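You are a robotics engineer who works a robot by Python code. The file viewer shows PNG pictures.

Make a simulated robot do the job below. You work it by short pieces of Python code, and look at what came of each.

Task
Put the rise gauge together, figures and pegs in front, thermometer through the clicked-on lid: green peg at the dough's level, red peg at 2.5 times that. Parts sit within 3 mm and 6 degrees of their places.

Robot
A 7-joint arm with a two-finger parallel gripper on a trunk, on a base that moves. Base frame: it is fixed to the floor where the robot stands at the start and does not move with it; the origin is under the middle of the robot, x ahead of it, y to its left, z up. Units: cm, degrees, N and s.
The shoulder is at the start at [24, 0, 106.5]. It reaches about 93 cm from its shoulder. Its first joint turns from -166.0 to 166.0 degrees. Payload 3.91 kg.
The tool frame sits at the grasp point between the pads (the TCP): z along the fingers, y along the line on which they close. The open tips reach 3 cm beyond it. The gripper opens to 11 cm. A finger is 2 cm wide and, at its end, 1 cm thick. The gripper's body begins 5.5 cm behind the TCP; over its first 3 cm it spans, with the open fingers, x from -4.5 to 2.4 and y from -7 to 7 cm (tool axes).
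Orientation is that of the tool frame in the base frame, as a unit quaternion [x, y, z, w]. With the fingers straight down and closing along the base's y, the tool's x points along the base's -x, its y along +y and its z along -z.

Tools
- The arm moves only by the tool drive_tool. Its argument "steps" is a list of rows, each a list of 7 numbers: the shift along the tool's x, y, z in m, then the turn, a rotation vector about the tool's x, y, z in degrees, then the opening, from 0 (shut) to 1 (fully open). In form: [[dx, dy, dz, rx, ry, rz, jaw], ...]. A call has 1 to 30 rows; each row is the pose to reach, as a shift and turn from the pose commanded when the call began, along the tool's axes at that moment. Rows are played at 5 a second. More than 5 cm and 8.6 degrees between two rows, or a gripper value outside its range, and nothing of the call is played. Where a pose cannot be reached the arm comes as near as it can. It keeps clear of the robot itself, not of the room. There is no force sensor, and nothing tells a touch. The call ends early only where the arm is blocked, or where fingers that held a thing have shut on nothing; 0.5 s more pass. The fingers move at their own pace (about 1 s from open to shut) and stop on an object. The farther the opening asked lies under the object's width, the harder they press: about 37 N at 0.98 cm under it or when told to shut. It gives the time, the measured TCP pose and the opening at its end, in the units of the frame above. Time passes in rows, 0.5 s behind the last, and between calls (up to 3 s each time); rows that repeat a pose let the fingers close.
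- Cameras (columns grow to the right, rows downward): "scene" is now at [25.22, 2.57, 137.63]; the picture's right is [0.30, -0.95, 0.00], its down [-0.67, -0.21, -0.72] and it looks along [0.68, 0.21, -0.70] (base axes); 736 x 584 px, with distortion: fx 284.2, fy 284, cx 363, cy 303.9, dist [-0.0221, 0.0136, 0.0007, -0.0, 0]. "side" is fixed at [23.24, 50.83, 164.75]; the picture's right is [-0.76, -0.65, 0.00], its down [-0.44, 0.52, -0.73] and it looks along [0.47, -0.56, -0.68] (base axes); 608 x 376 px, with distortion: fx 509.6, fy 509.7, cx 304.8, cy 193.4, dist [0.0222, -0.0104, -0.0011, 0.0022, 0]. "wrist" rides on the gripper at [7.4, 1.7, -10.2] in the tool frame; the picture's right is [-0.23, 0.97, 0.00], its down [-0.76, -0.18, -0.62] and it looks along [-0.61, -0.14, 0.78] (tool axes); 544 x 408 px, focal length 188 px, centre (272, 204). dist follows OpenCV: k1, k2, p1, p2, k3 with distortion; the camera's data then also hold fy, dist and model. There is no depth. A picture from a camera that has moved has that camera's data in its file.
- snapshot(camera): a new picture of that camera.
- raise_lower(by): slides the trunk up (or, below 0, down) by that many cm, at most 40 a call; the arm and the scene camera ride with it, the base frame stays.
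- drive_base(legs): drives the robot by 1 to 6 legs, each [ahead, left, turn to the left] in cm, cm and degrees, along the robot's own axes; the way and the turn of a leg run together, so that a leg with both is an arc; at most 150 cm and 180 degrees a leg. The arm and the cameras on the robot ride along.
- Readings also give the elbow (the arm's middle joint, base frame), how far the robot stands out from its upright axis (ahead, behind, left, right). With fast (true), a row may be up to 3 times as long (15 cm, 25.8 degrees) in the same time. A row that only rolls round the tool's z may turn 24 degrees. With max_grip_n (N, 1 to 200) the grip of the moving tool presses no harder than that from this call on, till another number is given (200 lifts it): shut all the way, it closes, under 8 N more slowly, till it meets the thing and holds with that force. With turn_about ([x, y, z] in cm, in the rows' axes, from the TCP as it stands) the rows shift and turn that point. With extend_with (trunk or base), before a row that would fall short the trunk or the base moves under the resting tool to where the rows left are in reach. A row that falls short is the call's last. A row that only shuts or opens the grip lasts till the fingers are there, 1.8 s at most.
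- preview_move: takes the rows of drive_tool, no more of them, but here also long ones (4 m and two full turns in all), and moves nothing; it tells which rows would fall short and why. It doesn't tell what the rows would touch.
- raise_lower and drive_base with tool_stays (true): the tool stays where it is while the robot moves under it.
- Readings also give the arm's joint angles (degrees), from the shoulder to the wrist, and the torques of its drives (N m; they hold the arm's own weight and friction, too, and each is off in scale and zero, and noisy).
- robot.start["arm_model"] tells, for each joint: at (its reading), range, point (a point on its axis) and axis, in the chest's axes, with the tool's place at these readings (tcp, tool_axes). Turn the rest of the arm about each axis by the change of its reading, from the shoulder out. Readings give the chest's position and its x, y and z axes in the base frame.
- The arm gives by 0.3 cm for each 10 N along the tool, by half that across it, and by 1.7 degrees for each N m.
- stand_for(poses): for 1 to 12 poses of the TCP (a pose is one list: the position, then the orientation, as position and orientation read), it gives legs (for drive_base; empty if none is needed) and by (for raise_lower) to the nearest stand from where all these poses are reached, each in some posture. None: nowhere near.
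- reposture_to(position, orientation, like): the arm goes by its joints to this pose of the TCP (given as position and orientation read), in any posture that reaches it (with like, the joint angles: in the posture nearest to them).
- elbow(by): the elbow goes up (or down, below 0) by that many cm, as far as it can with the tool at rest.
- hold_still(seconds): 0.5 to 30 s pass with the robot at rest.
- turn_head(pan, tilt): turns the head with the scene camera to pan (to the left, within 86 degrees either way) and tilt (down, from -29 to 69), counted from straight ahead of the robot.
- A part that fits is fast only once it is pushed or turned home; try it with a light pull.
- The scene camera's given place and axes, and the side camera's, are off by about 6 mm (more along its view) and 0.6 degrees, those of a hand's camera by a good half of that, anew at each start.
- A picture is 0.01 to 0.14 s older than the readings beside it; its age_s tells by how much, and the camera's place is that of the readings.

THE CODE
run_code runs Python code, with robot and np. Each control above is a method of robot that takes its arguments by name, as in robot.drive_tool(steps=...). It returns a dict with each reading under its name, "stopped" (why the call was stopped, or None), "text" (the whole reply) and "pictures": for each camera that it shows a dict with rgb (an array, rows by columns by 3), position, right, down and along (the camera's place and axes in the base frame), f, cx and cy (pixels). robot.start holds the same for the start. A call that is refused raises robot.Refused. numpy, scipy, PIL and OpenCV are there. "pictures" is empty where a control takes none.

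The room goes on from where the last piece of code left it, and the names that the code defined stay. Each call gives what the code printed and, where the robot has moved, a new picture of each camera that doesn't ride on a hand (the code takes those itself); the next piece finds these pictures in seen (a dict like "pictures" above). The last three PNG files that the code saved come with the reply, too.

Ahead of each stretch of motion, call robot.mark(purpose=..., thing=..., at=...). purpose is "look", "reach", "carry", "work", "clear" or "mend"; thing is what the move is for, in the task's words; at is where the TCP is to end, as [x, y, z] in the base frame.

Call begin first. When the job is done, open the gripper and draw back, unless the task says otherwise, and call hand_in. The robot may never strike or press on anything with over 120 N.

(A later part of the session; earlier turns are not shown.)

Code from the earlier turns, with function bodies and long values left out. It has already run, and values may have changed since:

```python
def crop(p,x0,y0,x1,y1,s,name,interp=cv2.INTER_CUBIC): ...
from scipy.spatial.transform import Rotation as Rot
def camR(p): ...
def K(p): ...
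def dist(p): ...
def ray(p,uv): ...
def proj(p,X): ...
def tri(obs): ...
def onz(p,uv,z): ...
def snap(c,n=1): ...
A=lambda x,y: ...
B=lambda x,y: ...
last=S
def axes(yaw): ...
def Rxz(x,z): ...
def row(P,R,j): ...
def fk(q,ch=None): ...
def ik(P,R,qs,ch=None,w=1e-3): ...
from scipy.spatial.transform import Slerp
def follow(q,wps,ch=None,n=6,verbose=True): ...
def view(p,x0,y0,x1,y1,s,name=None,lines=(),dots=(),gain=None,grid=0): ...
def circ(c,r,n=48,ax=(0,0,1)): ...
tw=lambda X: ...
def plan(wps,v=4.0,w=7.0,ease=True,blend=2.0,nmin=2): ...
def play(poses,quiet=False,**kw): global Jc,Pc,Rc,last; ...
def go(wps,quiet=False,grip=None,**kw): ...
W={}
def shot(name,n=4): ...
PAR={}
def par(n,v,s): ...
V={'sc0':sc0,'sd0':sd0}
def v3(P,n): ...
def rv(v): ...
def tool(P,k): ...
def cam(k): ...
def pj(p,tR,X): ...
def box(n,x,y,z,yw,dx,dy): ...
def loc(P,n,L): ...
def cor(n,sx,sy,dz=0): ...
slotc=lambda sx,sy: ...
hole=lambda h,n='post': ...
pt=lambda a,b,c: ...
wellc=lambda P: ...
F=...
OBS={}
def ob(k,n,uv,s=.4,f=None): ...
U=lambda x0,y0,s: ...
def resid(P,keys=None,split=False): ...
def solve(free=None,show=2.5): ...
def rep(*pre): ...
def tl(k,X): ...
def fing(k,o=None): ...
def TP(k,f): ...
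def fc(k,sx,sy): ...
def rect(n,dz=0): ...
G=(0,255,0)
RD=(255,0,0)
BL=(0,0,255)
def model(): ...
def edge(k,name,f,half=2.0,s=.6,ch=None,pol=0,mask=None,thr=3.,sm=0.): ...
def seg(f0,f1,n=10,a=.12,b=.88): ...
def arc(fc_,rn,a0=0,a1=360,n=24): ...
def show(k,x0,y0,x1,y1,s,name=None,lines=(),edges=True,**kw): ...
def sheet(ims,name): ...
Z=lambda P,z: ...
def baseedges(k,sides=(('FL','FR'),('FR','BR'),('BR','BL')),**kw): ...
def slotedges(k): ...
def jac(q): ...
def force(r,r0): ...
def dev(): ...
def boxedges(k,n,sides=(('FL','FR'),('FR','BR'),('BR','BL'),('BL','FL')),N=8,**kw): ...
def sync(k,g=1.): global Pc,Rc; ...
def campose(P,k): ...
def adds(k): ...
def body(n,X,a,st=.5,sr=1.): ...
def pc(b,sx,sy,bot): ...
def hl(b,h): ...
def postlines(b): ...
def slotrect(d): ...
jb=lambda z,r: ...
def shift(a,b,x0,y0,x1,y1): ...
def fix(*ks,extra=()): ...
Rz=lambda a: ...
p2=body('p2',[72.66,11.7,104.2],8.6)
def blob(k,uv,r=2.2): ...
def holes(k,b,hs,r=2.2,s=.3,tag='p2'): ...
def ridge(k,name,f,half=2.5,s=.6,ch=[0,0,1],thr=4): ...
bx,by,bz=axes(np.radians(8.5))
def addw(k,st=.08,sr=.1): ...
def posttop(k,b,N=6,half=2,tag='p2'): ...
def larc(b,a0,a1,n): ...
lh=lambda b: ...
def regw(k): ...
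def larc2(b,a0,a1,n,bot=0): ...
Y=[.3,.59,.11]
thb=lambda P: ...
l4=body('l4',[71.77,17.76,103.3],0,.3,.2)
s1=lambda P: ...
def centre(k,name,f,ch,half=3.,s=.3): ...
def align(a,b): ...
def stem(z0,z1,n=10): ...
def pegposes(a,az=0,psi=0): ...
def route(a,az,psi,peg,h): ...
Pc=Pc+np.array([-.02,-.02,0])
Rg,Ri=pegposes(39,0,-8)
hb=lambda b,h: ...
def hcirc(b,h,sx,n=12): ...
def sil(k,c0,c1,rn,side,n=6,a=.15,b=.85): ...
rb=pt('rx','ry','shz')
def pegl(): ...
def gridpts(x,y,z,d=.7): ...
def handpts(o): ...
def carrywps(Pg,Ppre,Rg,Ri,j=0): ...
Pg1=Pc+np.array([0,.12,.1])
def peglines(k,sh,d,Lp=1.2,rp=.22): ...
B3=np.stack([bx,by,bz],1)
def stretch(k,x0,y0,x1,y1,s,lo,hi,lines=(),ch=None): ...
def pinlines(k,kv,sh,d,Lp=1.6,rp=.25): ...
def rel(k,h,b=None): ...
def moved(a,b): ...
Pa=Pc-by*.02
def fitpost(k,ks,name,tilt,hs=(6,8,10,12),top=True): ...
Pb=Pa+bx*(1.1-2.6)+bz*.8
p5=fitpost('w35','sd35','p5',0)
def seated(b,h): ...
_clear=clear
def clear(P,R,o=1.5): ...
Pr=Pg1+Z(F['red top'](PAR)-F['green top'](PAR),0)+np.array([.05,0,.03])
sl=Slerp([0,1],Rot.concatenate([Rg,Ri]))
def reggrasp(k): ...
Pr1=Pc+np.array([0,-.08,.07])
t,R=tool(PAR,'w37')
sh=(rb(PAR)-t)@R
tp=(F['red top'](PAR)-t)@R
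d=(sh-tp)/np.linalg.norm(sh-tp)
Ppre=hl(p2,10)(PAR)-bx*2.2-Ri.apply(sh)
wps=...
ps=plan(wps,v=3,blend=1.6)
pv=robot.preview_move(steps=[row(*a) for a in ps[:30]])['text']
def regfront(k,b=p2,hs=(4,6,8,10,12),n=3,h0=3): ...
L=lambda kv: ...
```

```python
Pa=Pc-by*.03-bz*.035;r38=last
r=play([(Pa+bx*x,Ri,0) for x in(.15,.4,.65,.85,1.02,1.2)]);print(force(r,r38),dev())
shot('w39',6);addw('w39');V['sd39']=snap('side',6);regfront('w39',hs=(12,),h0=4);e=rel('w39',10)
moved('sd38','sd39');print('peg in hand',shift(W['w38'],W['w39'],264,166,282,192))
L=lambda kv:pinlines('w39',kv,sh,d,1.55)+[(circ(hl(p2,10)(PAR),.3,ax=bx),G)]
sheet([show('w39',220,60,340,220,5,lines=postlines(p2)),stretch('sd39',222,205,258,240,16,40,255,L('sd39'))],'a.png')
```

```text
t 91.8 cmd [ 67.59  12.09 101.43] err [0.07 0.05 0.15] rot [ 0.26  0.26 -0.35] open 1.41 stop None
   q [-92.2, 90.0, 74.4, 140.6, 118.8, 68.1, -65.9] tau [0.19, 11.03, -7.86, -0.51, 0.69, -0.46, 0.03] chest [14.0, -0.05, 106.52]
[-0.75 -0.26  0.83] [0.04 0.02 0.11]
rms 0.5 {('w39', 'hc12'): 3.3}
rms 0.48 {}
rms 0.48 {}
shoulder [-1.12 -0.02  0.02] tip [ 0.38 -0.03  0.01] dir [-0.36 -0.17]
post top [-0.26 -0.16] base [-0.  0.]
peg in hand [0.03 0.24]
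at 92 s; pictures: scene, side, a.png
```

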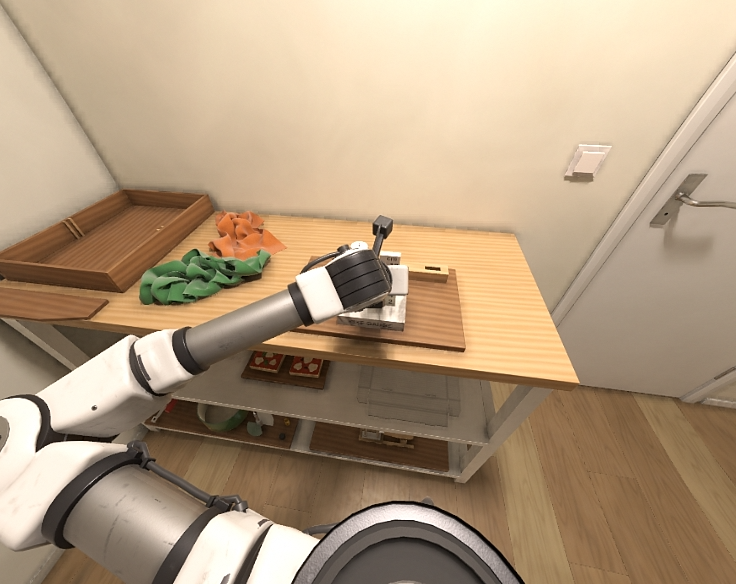

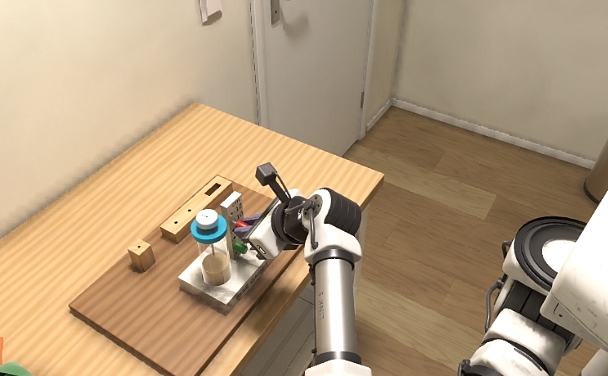

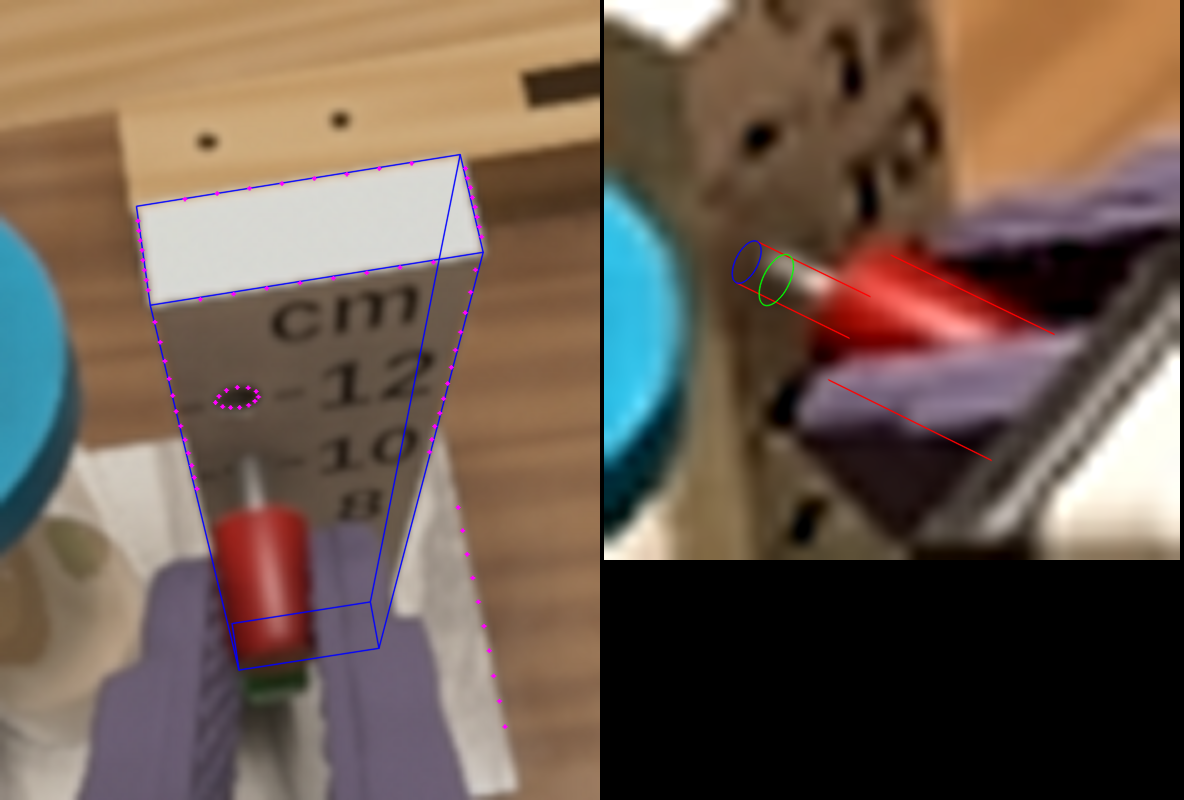

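```python
Pa=Pc+by*.01-bz*.025;r39=last
print(clear(Pa+bx*1.6,Ri,1.42),clear(Pa+bx*1.1,Ri,2.2))
robot.mark(purpose='work',thing='red peg',at=(Pa+bx*1.5).tolist())
r=play([(Pa+bx*x,Ri,0) for x in(.2,.5,.8,1.05,1.25,1.42,1.56)]);print(force(r,r39),dev())
shot('w40',6);addw('w40');V['sd40']=snap('side',6)
moved('sd38','sd40');print('peg in hand',shift(W['w39'],W['w40'],264,166,282,192))
def fitpost2(k,ks,name,tilt):
    b=body(name,v3(PAR,'p2t')+bx*np.radians(tilt)*15.9,8.5,.4,1.5);par(name+'r1',tilt,1.5)
    OBS[('c',name)]=('c',lambda P:(b(lambda P:[0,0,-15.9])(P)-p2(lambda P:[0,0,-15.9])(P))/.05)
    for it in range(3):
        hf=4 if it==0 else 1.5
        edge(k,'hc12',hcirc(b,12,-1),half=2,ch=Y)
        edge(k,'e baseFR',seg(F['base FR'],F['base BR'],10,.15,.7),half=hf);edge(k,'e baseBL',seg(F['base FL'],F['base BL'],6,.05,.3),half=hf);edge(k,'e baseFL',seg(F['base FL'],F['base FR'],6,.03,.25),half=hf)
        for s_ in(-1,1): edge(k,f'pe{s_}',seg(pc(b,-1,s_,0),pc(b,-1,s_,1),12,.02,.3),half=hf,ch=[1,0,0])
        posttop(k,b,8,hf);posttop(ks,b,4,1.5);fix(k,extra=[name])
    rep(name);return b
p6=fitpost2('w40','sd40','p6',2.0);rel('w40',10,p6)
sheet([show('w40',220,60,340,220,5,lines=postlines(p6)+seated(p6,10)),show('sd40',200,185,275,270,9,lines=seated(p6,10)+seated(p6,4))],'a.png')
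```

```text
('fing-post', 0.0) ('fing-jar', 0.19)
t 93.5 cmd [ 69.13  12.33 101.41] err [-0.12  0.03  0.15] rot [ 0.31  0.26 -0.45] open 1.41 stop None
   q [-90.5, 90.0, 75.0, 138.1, 119.3, 67.7, -65.2] tau [0.33, 10.57, -7.92, -1.37, 0.76, -0.6, 0.11] chest [13.99, -0.06, 106.52]
[ 2.48  0.11 -0.63] [-0.12 -0.01  0.14]
post top [-2.38 -0.91] base [-0.12  0.02]
peg in hand [0.1  0.26]
rms 0.51 {('w40', 'e baseFL'): 3.0}
rms 0.48 {}
rms 0.48 {}
p6t0 73.24±0.04; p6r0 -0.18±0.18; p6t1 11.70±0.03; p6r1 1.66±0.23; p6t2 104.36±0.03; p6r2 8.98±0.45
shoulder [-0.03  0.02 -0.04] tip [ 1.47  0.01 -0.04] dir [-0.44 -0.18]
at 94 s; pictures: scene, side, a.png
```

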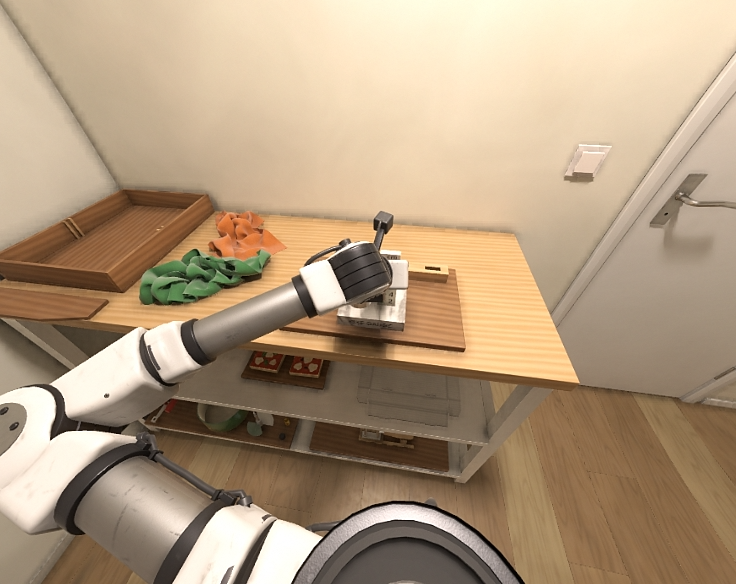

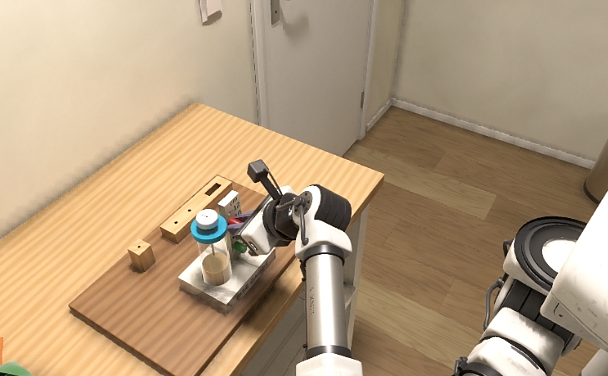

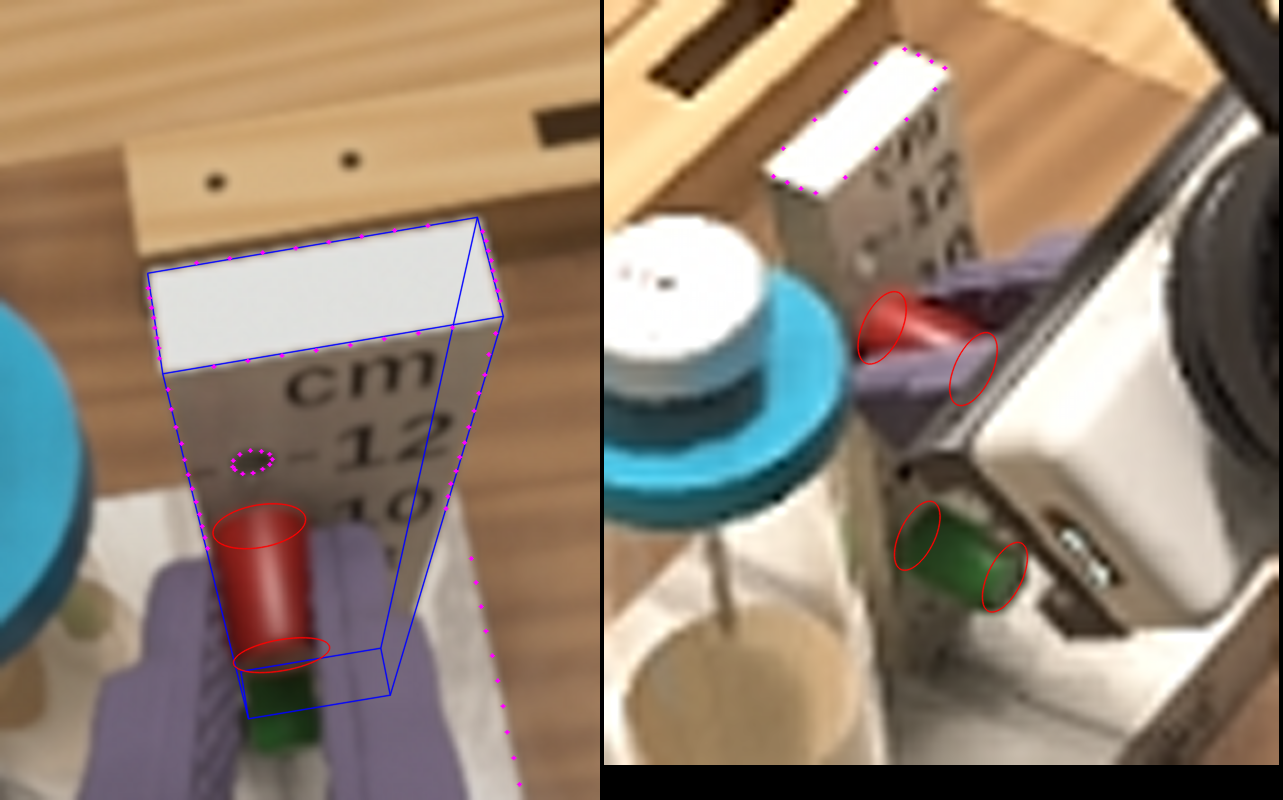

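```python
P1=Pa+bx*1.12;Pb=P1-bx*3.0+bz*1.0
play([(Pa+bx*x,Ri,0) for x in(1.64,1.6,1.45,1.3,1.19,1.12)],quiet=True)
robot.mark(purpose='clear',thing='red peg',at=Pb.tolist())
r=play([(P1,Ri,.2)]+[(P1+(Pb-P1)*s,Ri,.2) for s in(.12,.4,.75,1)])
shot('w41',8);addw('w41');V['sd41']=snap('side',6)
moved('sd38','sd41');print('lid',shift(V['sd31'],V['sd41'],188,206,222,246))
p7=fitpost2('w41','sd41','p7',0)
sheet([show('w41',220,60,340,220,5,lines=seated(p7,10)+seated(p7,4)),show('sd41',200,185,275,270,9,lines=seated(p7,10)+seated(p7,4))],'a.png')
```

```text
t 95.1 cmd [ 68.7   12.26 101.41] err [-0.02 -0.07  0.1 ] rot [ 0.26  0.26 -0.35] open 1.41 stop None
t 96.8 cmd [ 65.73  11.82 102.41] err [ 0.01 -0.13  0.01] rot [ 0.26  0.26 -0.35] open 2.25 stop None
   q [-94.3, 90.1, 71.7, 143.1, 116.2, 69.3, -65.9] tau [0.4, 10.85, -7.59, -1.2, 0.55, -0.42, 0.05] chest [14.0, -0.05, 106.52]
post top [ 0.03 -0.  ] base [-0.03  0.01]
lid [-0.06 -0.04]
rms 0.51 {}
rms 0.49 {}
rms 0.49 {}
p7t0 72.63±0.04; p7r0 0.03±0.18; p7t1 11.60±0.03; p7r1 -0.52±0.23; p7t2 104.35±0.03; p7r2 8.76±0.52
at 97 s; pictures: scene, side, a.png
```

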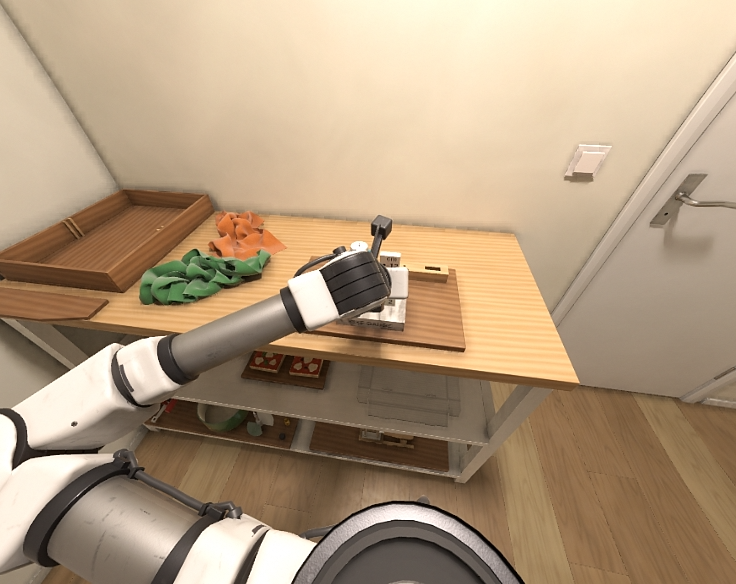

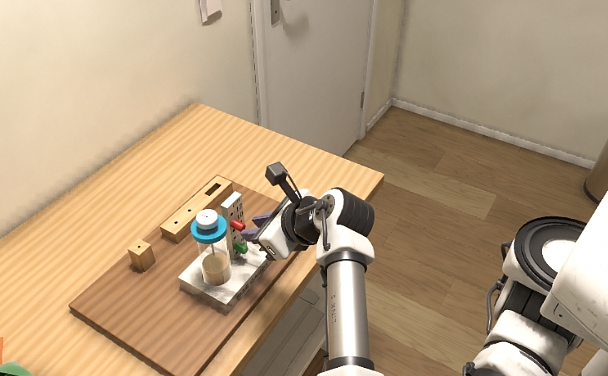

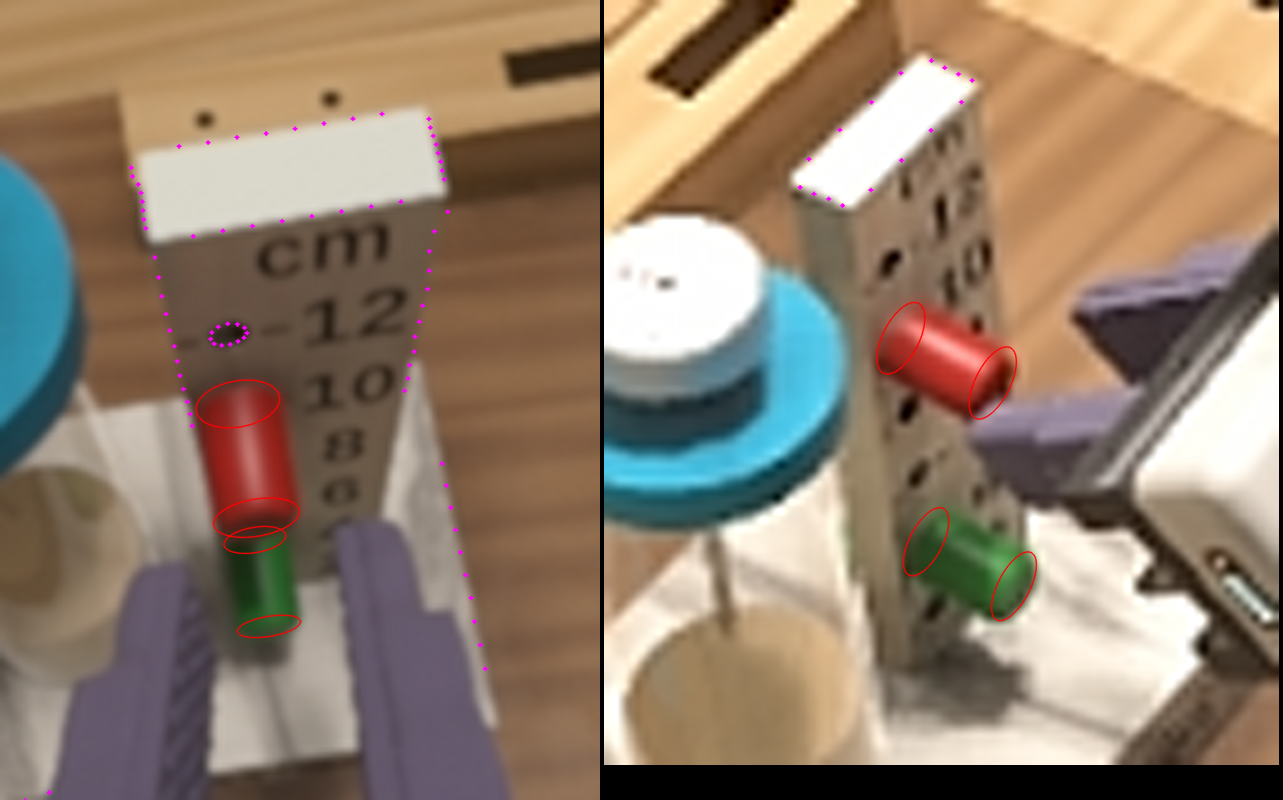

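```python
Re=Rot.from_rotvec(by*np.radians(18))*Ri;Pe=np.array([60.5,3,117])
ps=plan([(Pc+[-1,-.8,4.5],Ri,.3,2),(Pe,Re,1.)],v=3,blend=1.4)
print([clear(P,R,j*11) for P,R,j in ps]);pv=robot.preview_move(steps=[row(*a) for a in ps])['text'];print(pv)
assert pv.startswith('every')
robot.mark(purpose='clear',thing='rise gauge',at=Pe.tolist())
play(ps);shot('w42',6);addw('w42');V['sd42']=snap('side',6);V['sc42']=snap('scene',4)
moved('sd41','sd42');print('pegs',shift(V['sd41'],V['sd42'],229,217,246,231),shift(V['sd41'],V['sd42'],233,241,248,254))
c=v3(PAR,'l4t');Hk=lh(l4)(PAR)
L=seated(p2,10)+seated(p2,4)+[(circ(c,2.88),RD),(circ(Hk+[0,0,1.2],1.75),RD),(circ(F['do2'](PAR),2.35),BL),(rect('base'),G)]
print('dough',PAR['do2z'],'hole4',hl(p2,4)(PAR)[2],'jar off well',c[:2]-wellc(PAR)[:2])
sheet([show('sd42',170,185,285,318,6,lines=L),show('w42',120,40,300,220,4)],'a.png')
```

```text
[('fing-jar', 2.07), ('fing-jar', 2.33), ('fing-jar', 2.82), ('fing-jar', 3.93), ('fing-jar', 5.98), ('fing-jar', 8.27), ('fing-jar', 10.64), ('fing-jar', 12.26), ('fing-jar', 13.07)]
every row is in reach
t 99.0 cmd [ 60.5   3.  117. ] err [-0.04 -0.08  0.11] rot [ 0.02  0.2  -0.03] open 11.03 stop None
   q [-82.4, 111.9, 46.5, 128.7, 73.1, 87.9, -71.3] tau [0.09, 8.57, -5.98, -4.4, 0.42, -0.28, 0.13] chest [13.9, -0.08, 106.59]
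post top [-0.    0.02] base [-0.01 -0.  ]
pegs [0.1 0.1] [ 0.03 -0.01]
dough 93.95838301995363 hole4 94.05602813019027 jar off well [-0.08 -0.05]
at 99 s; pictures: scene, side, a.png
```

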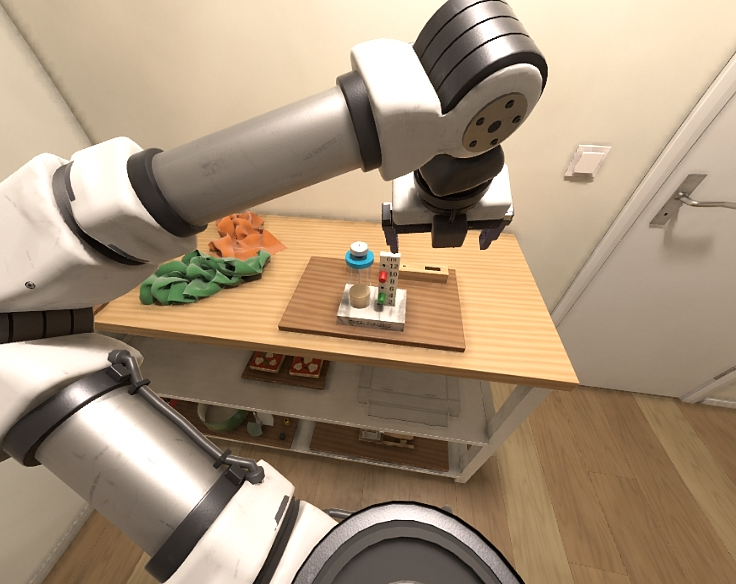

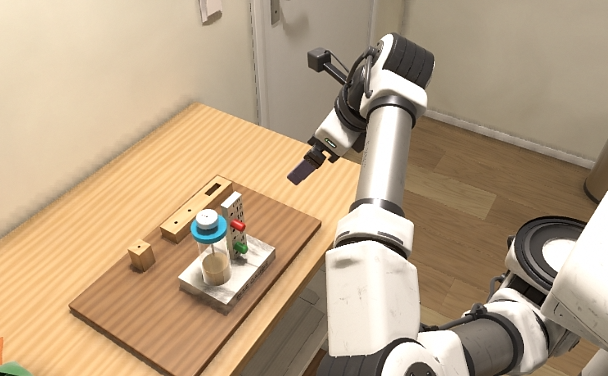

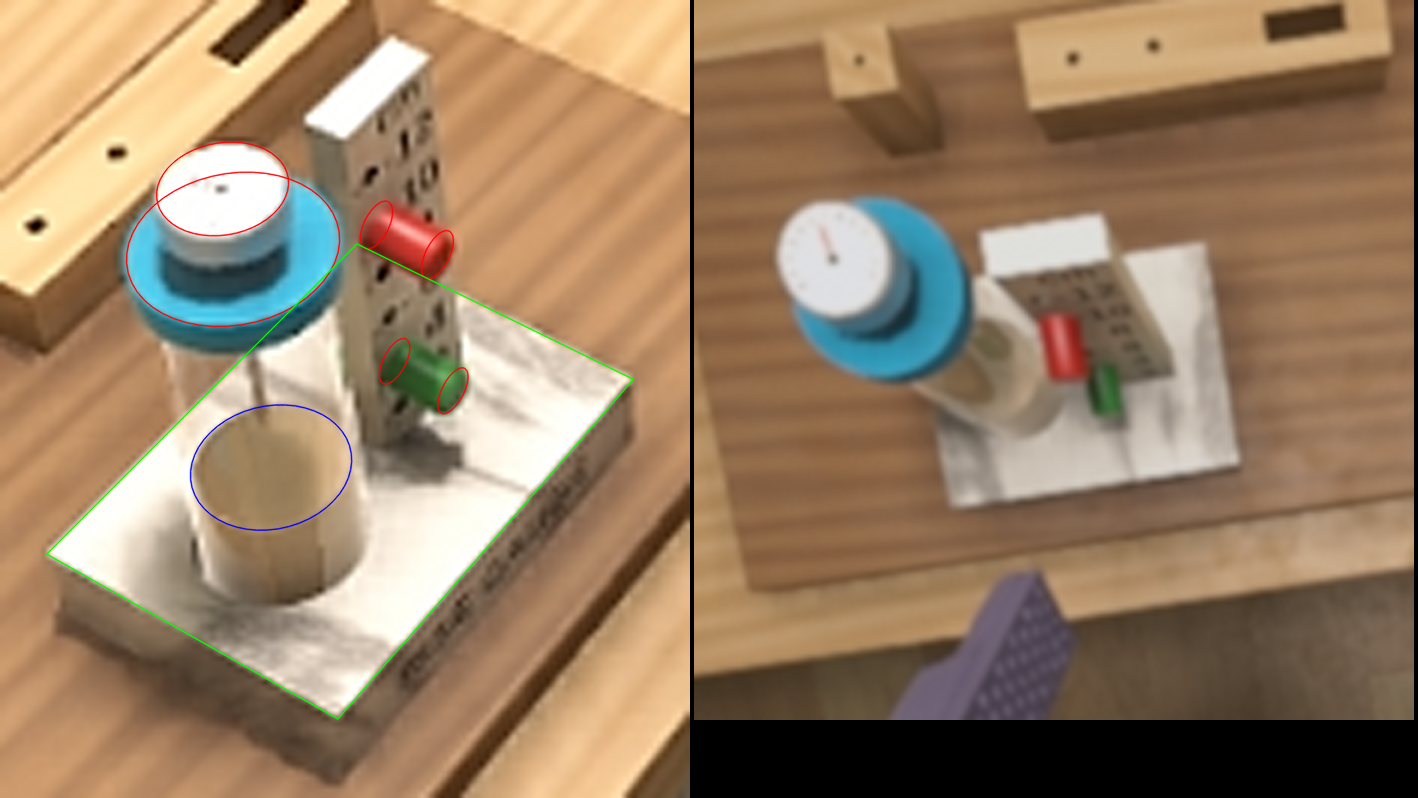

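Request:
hand_in()

```text
Handed in.
```

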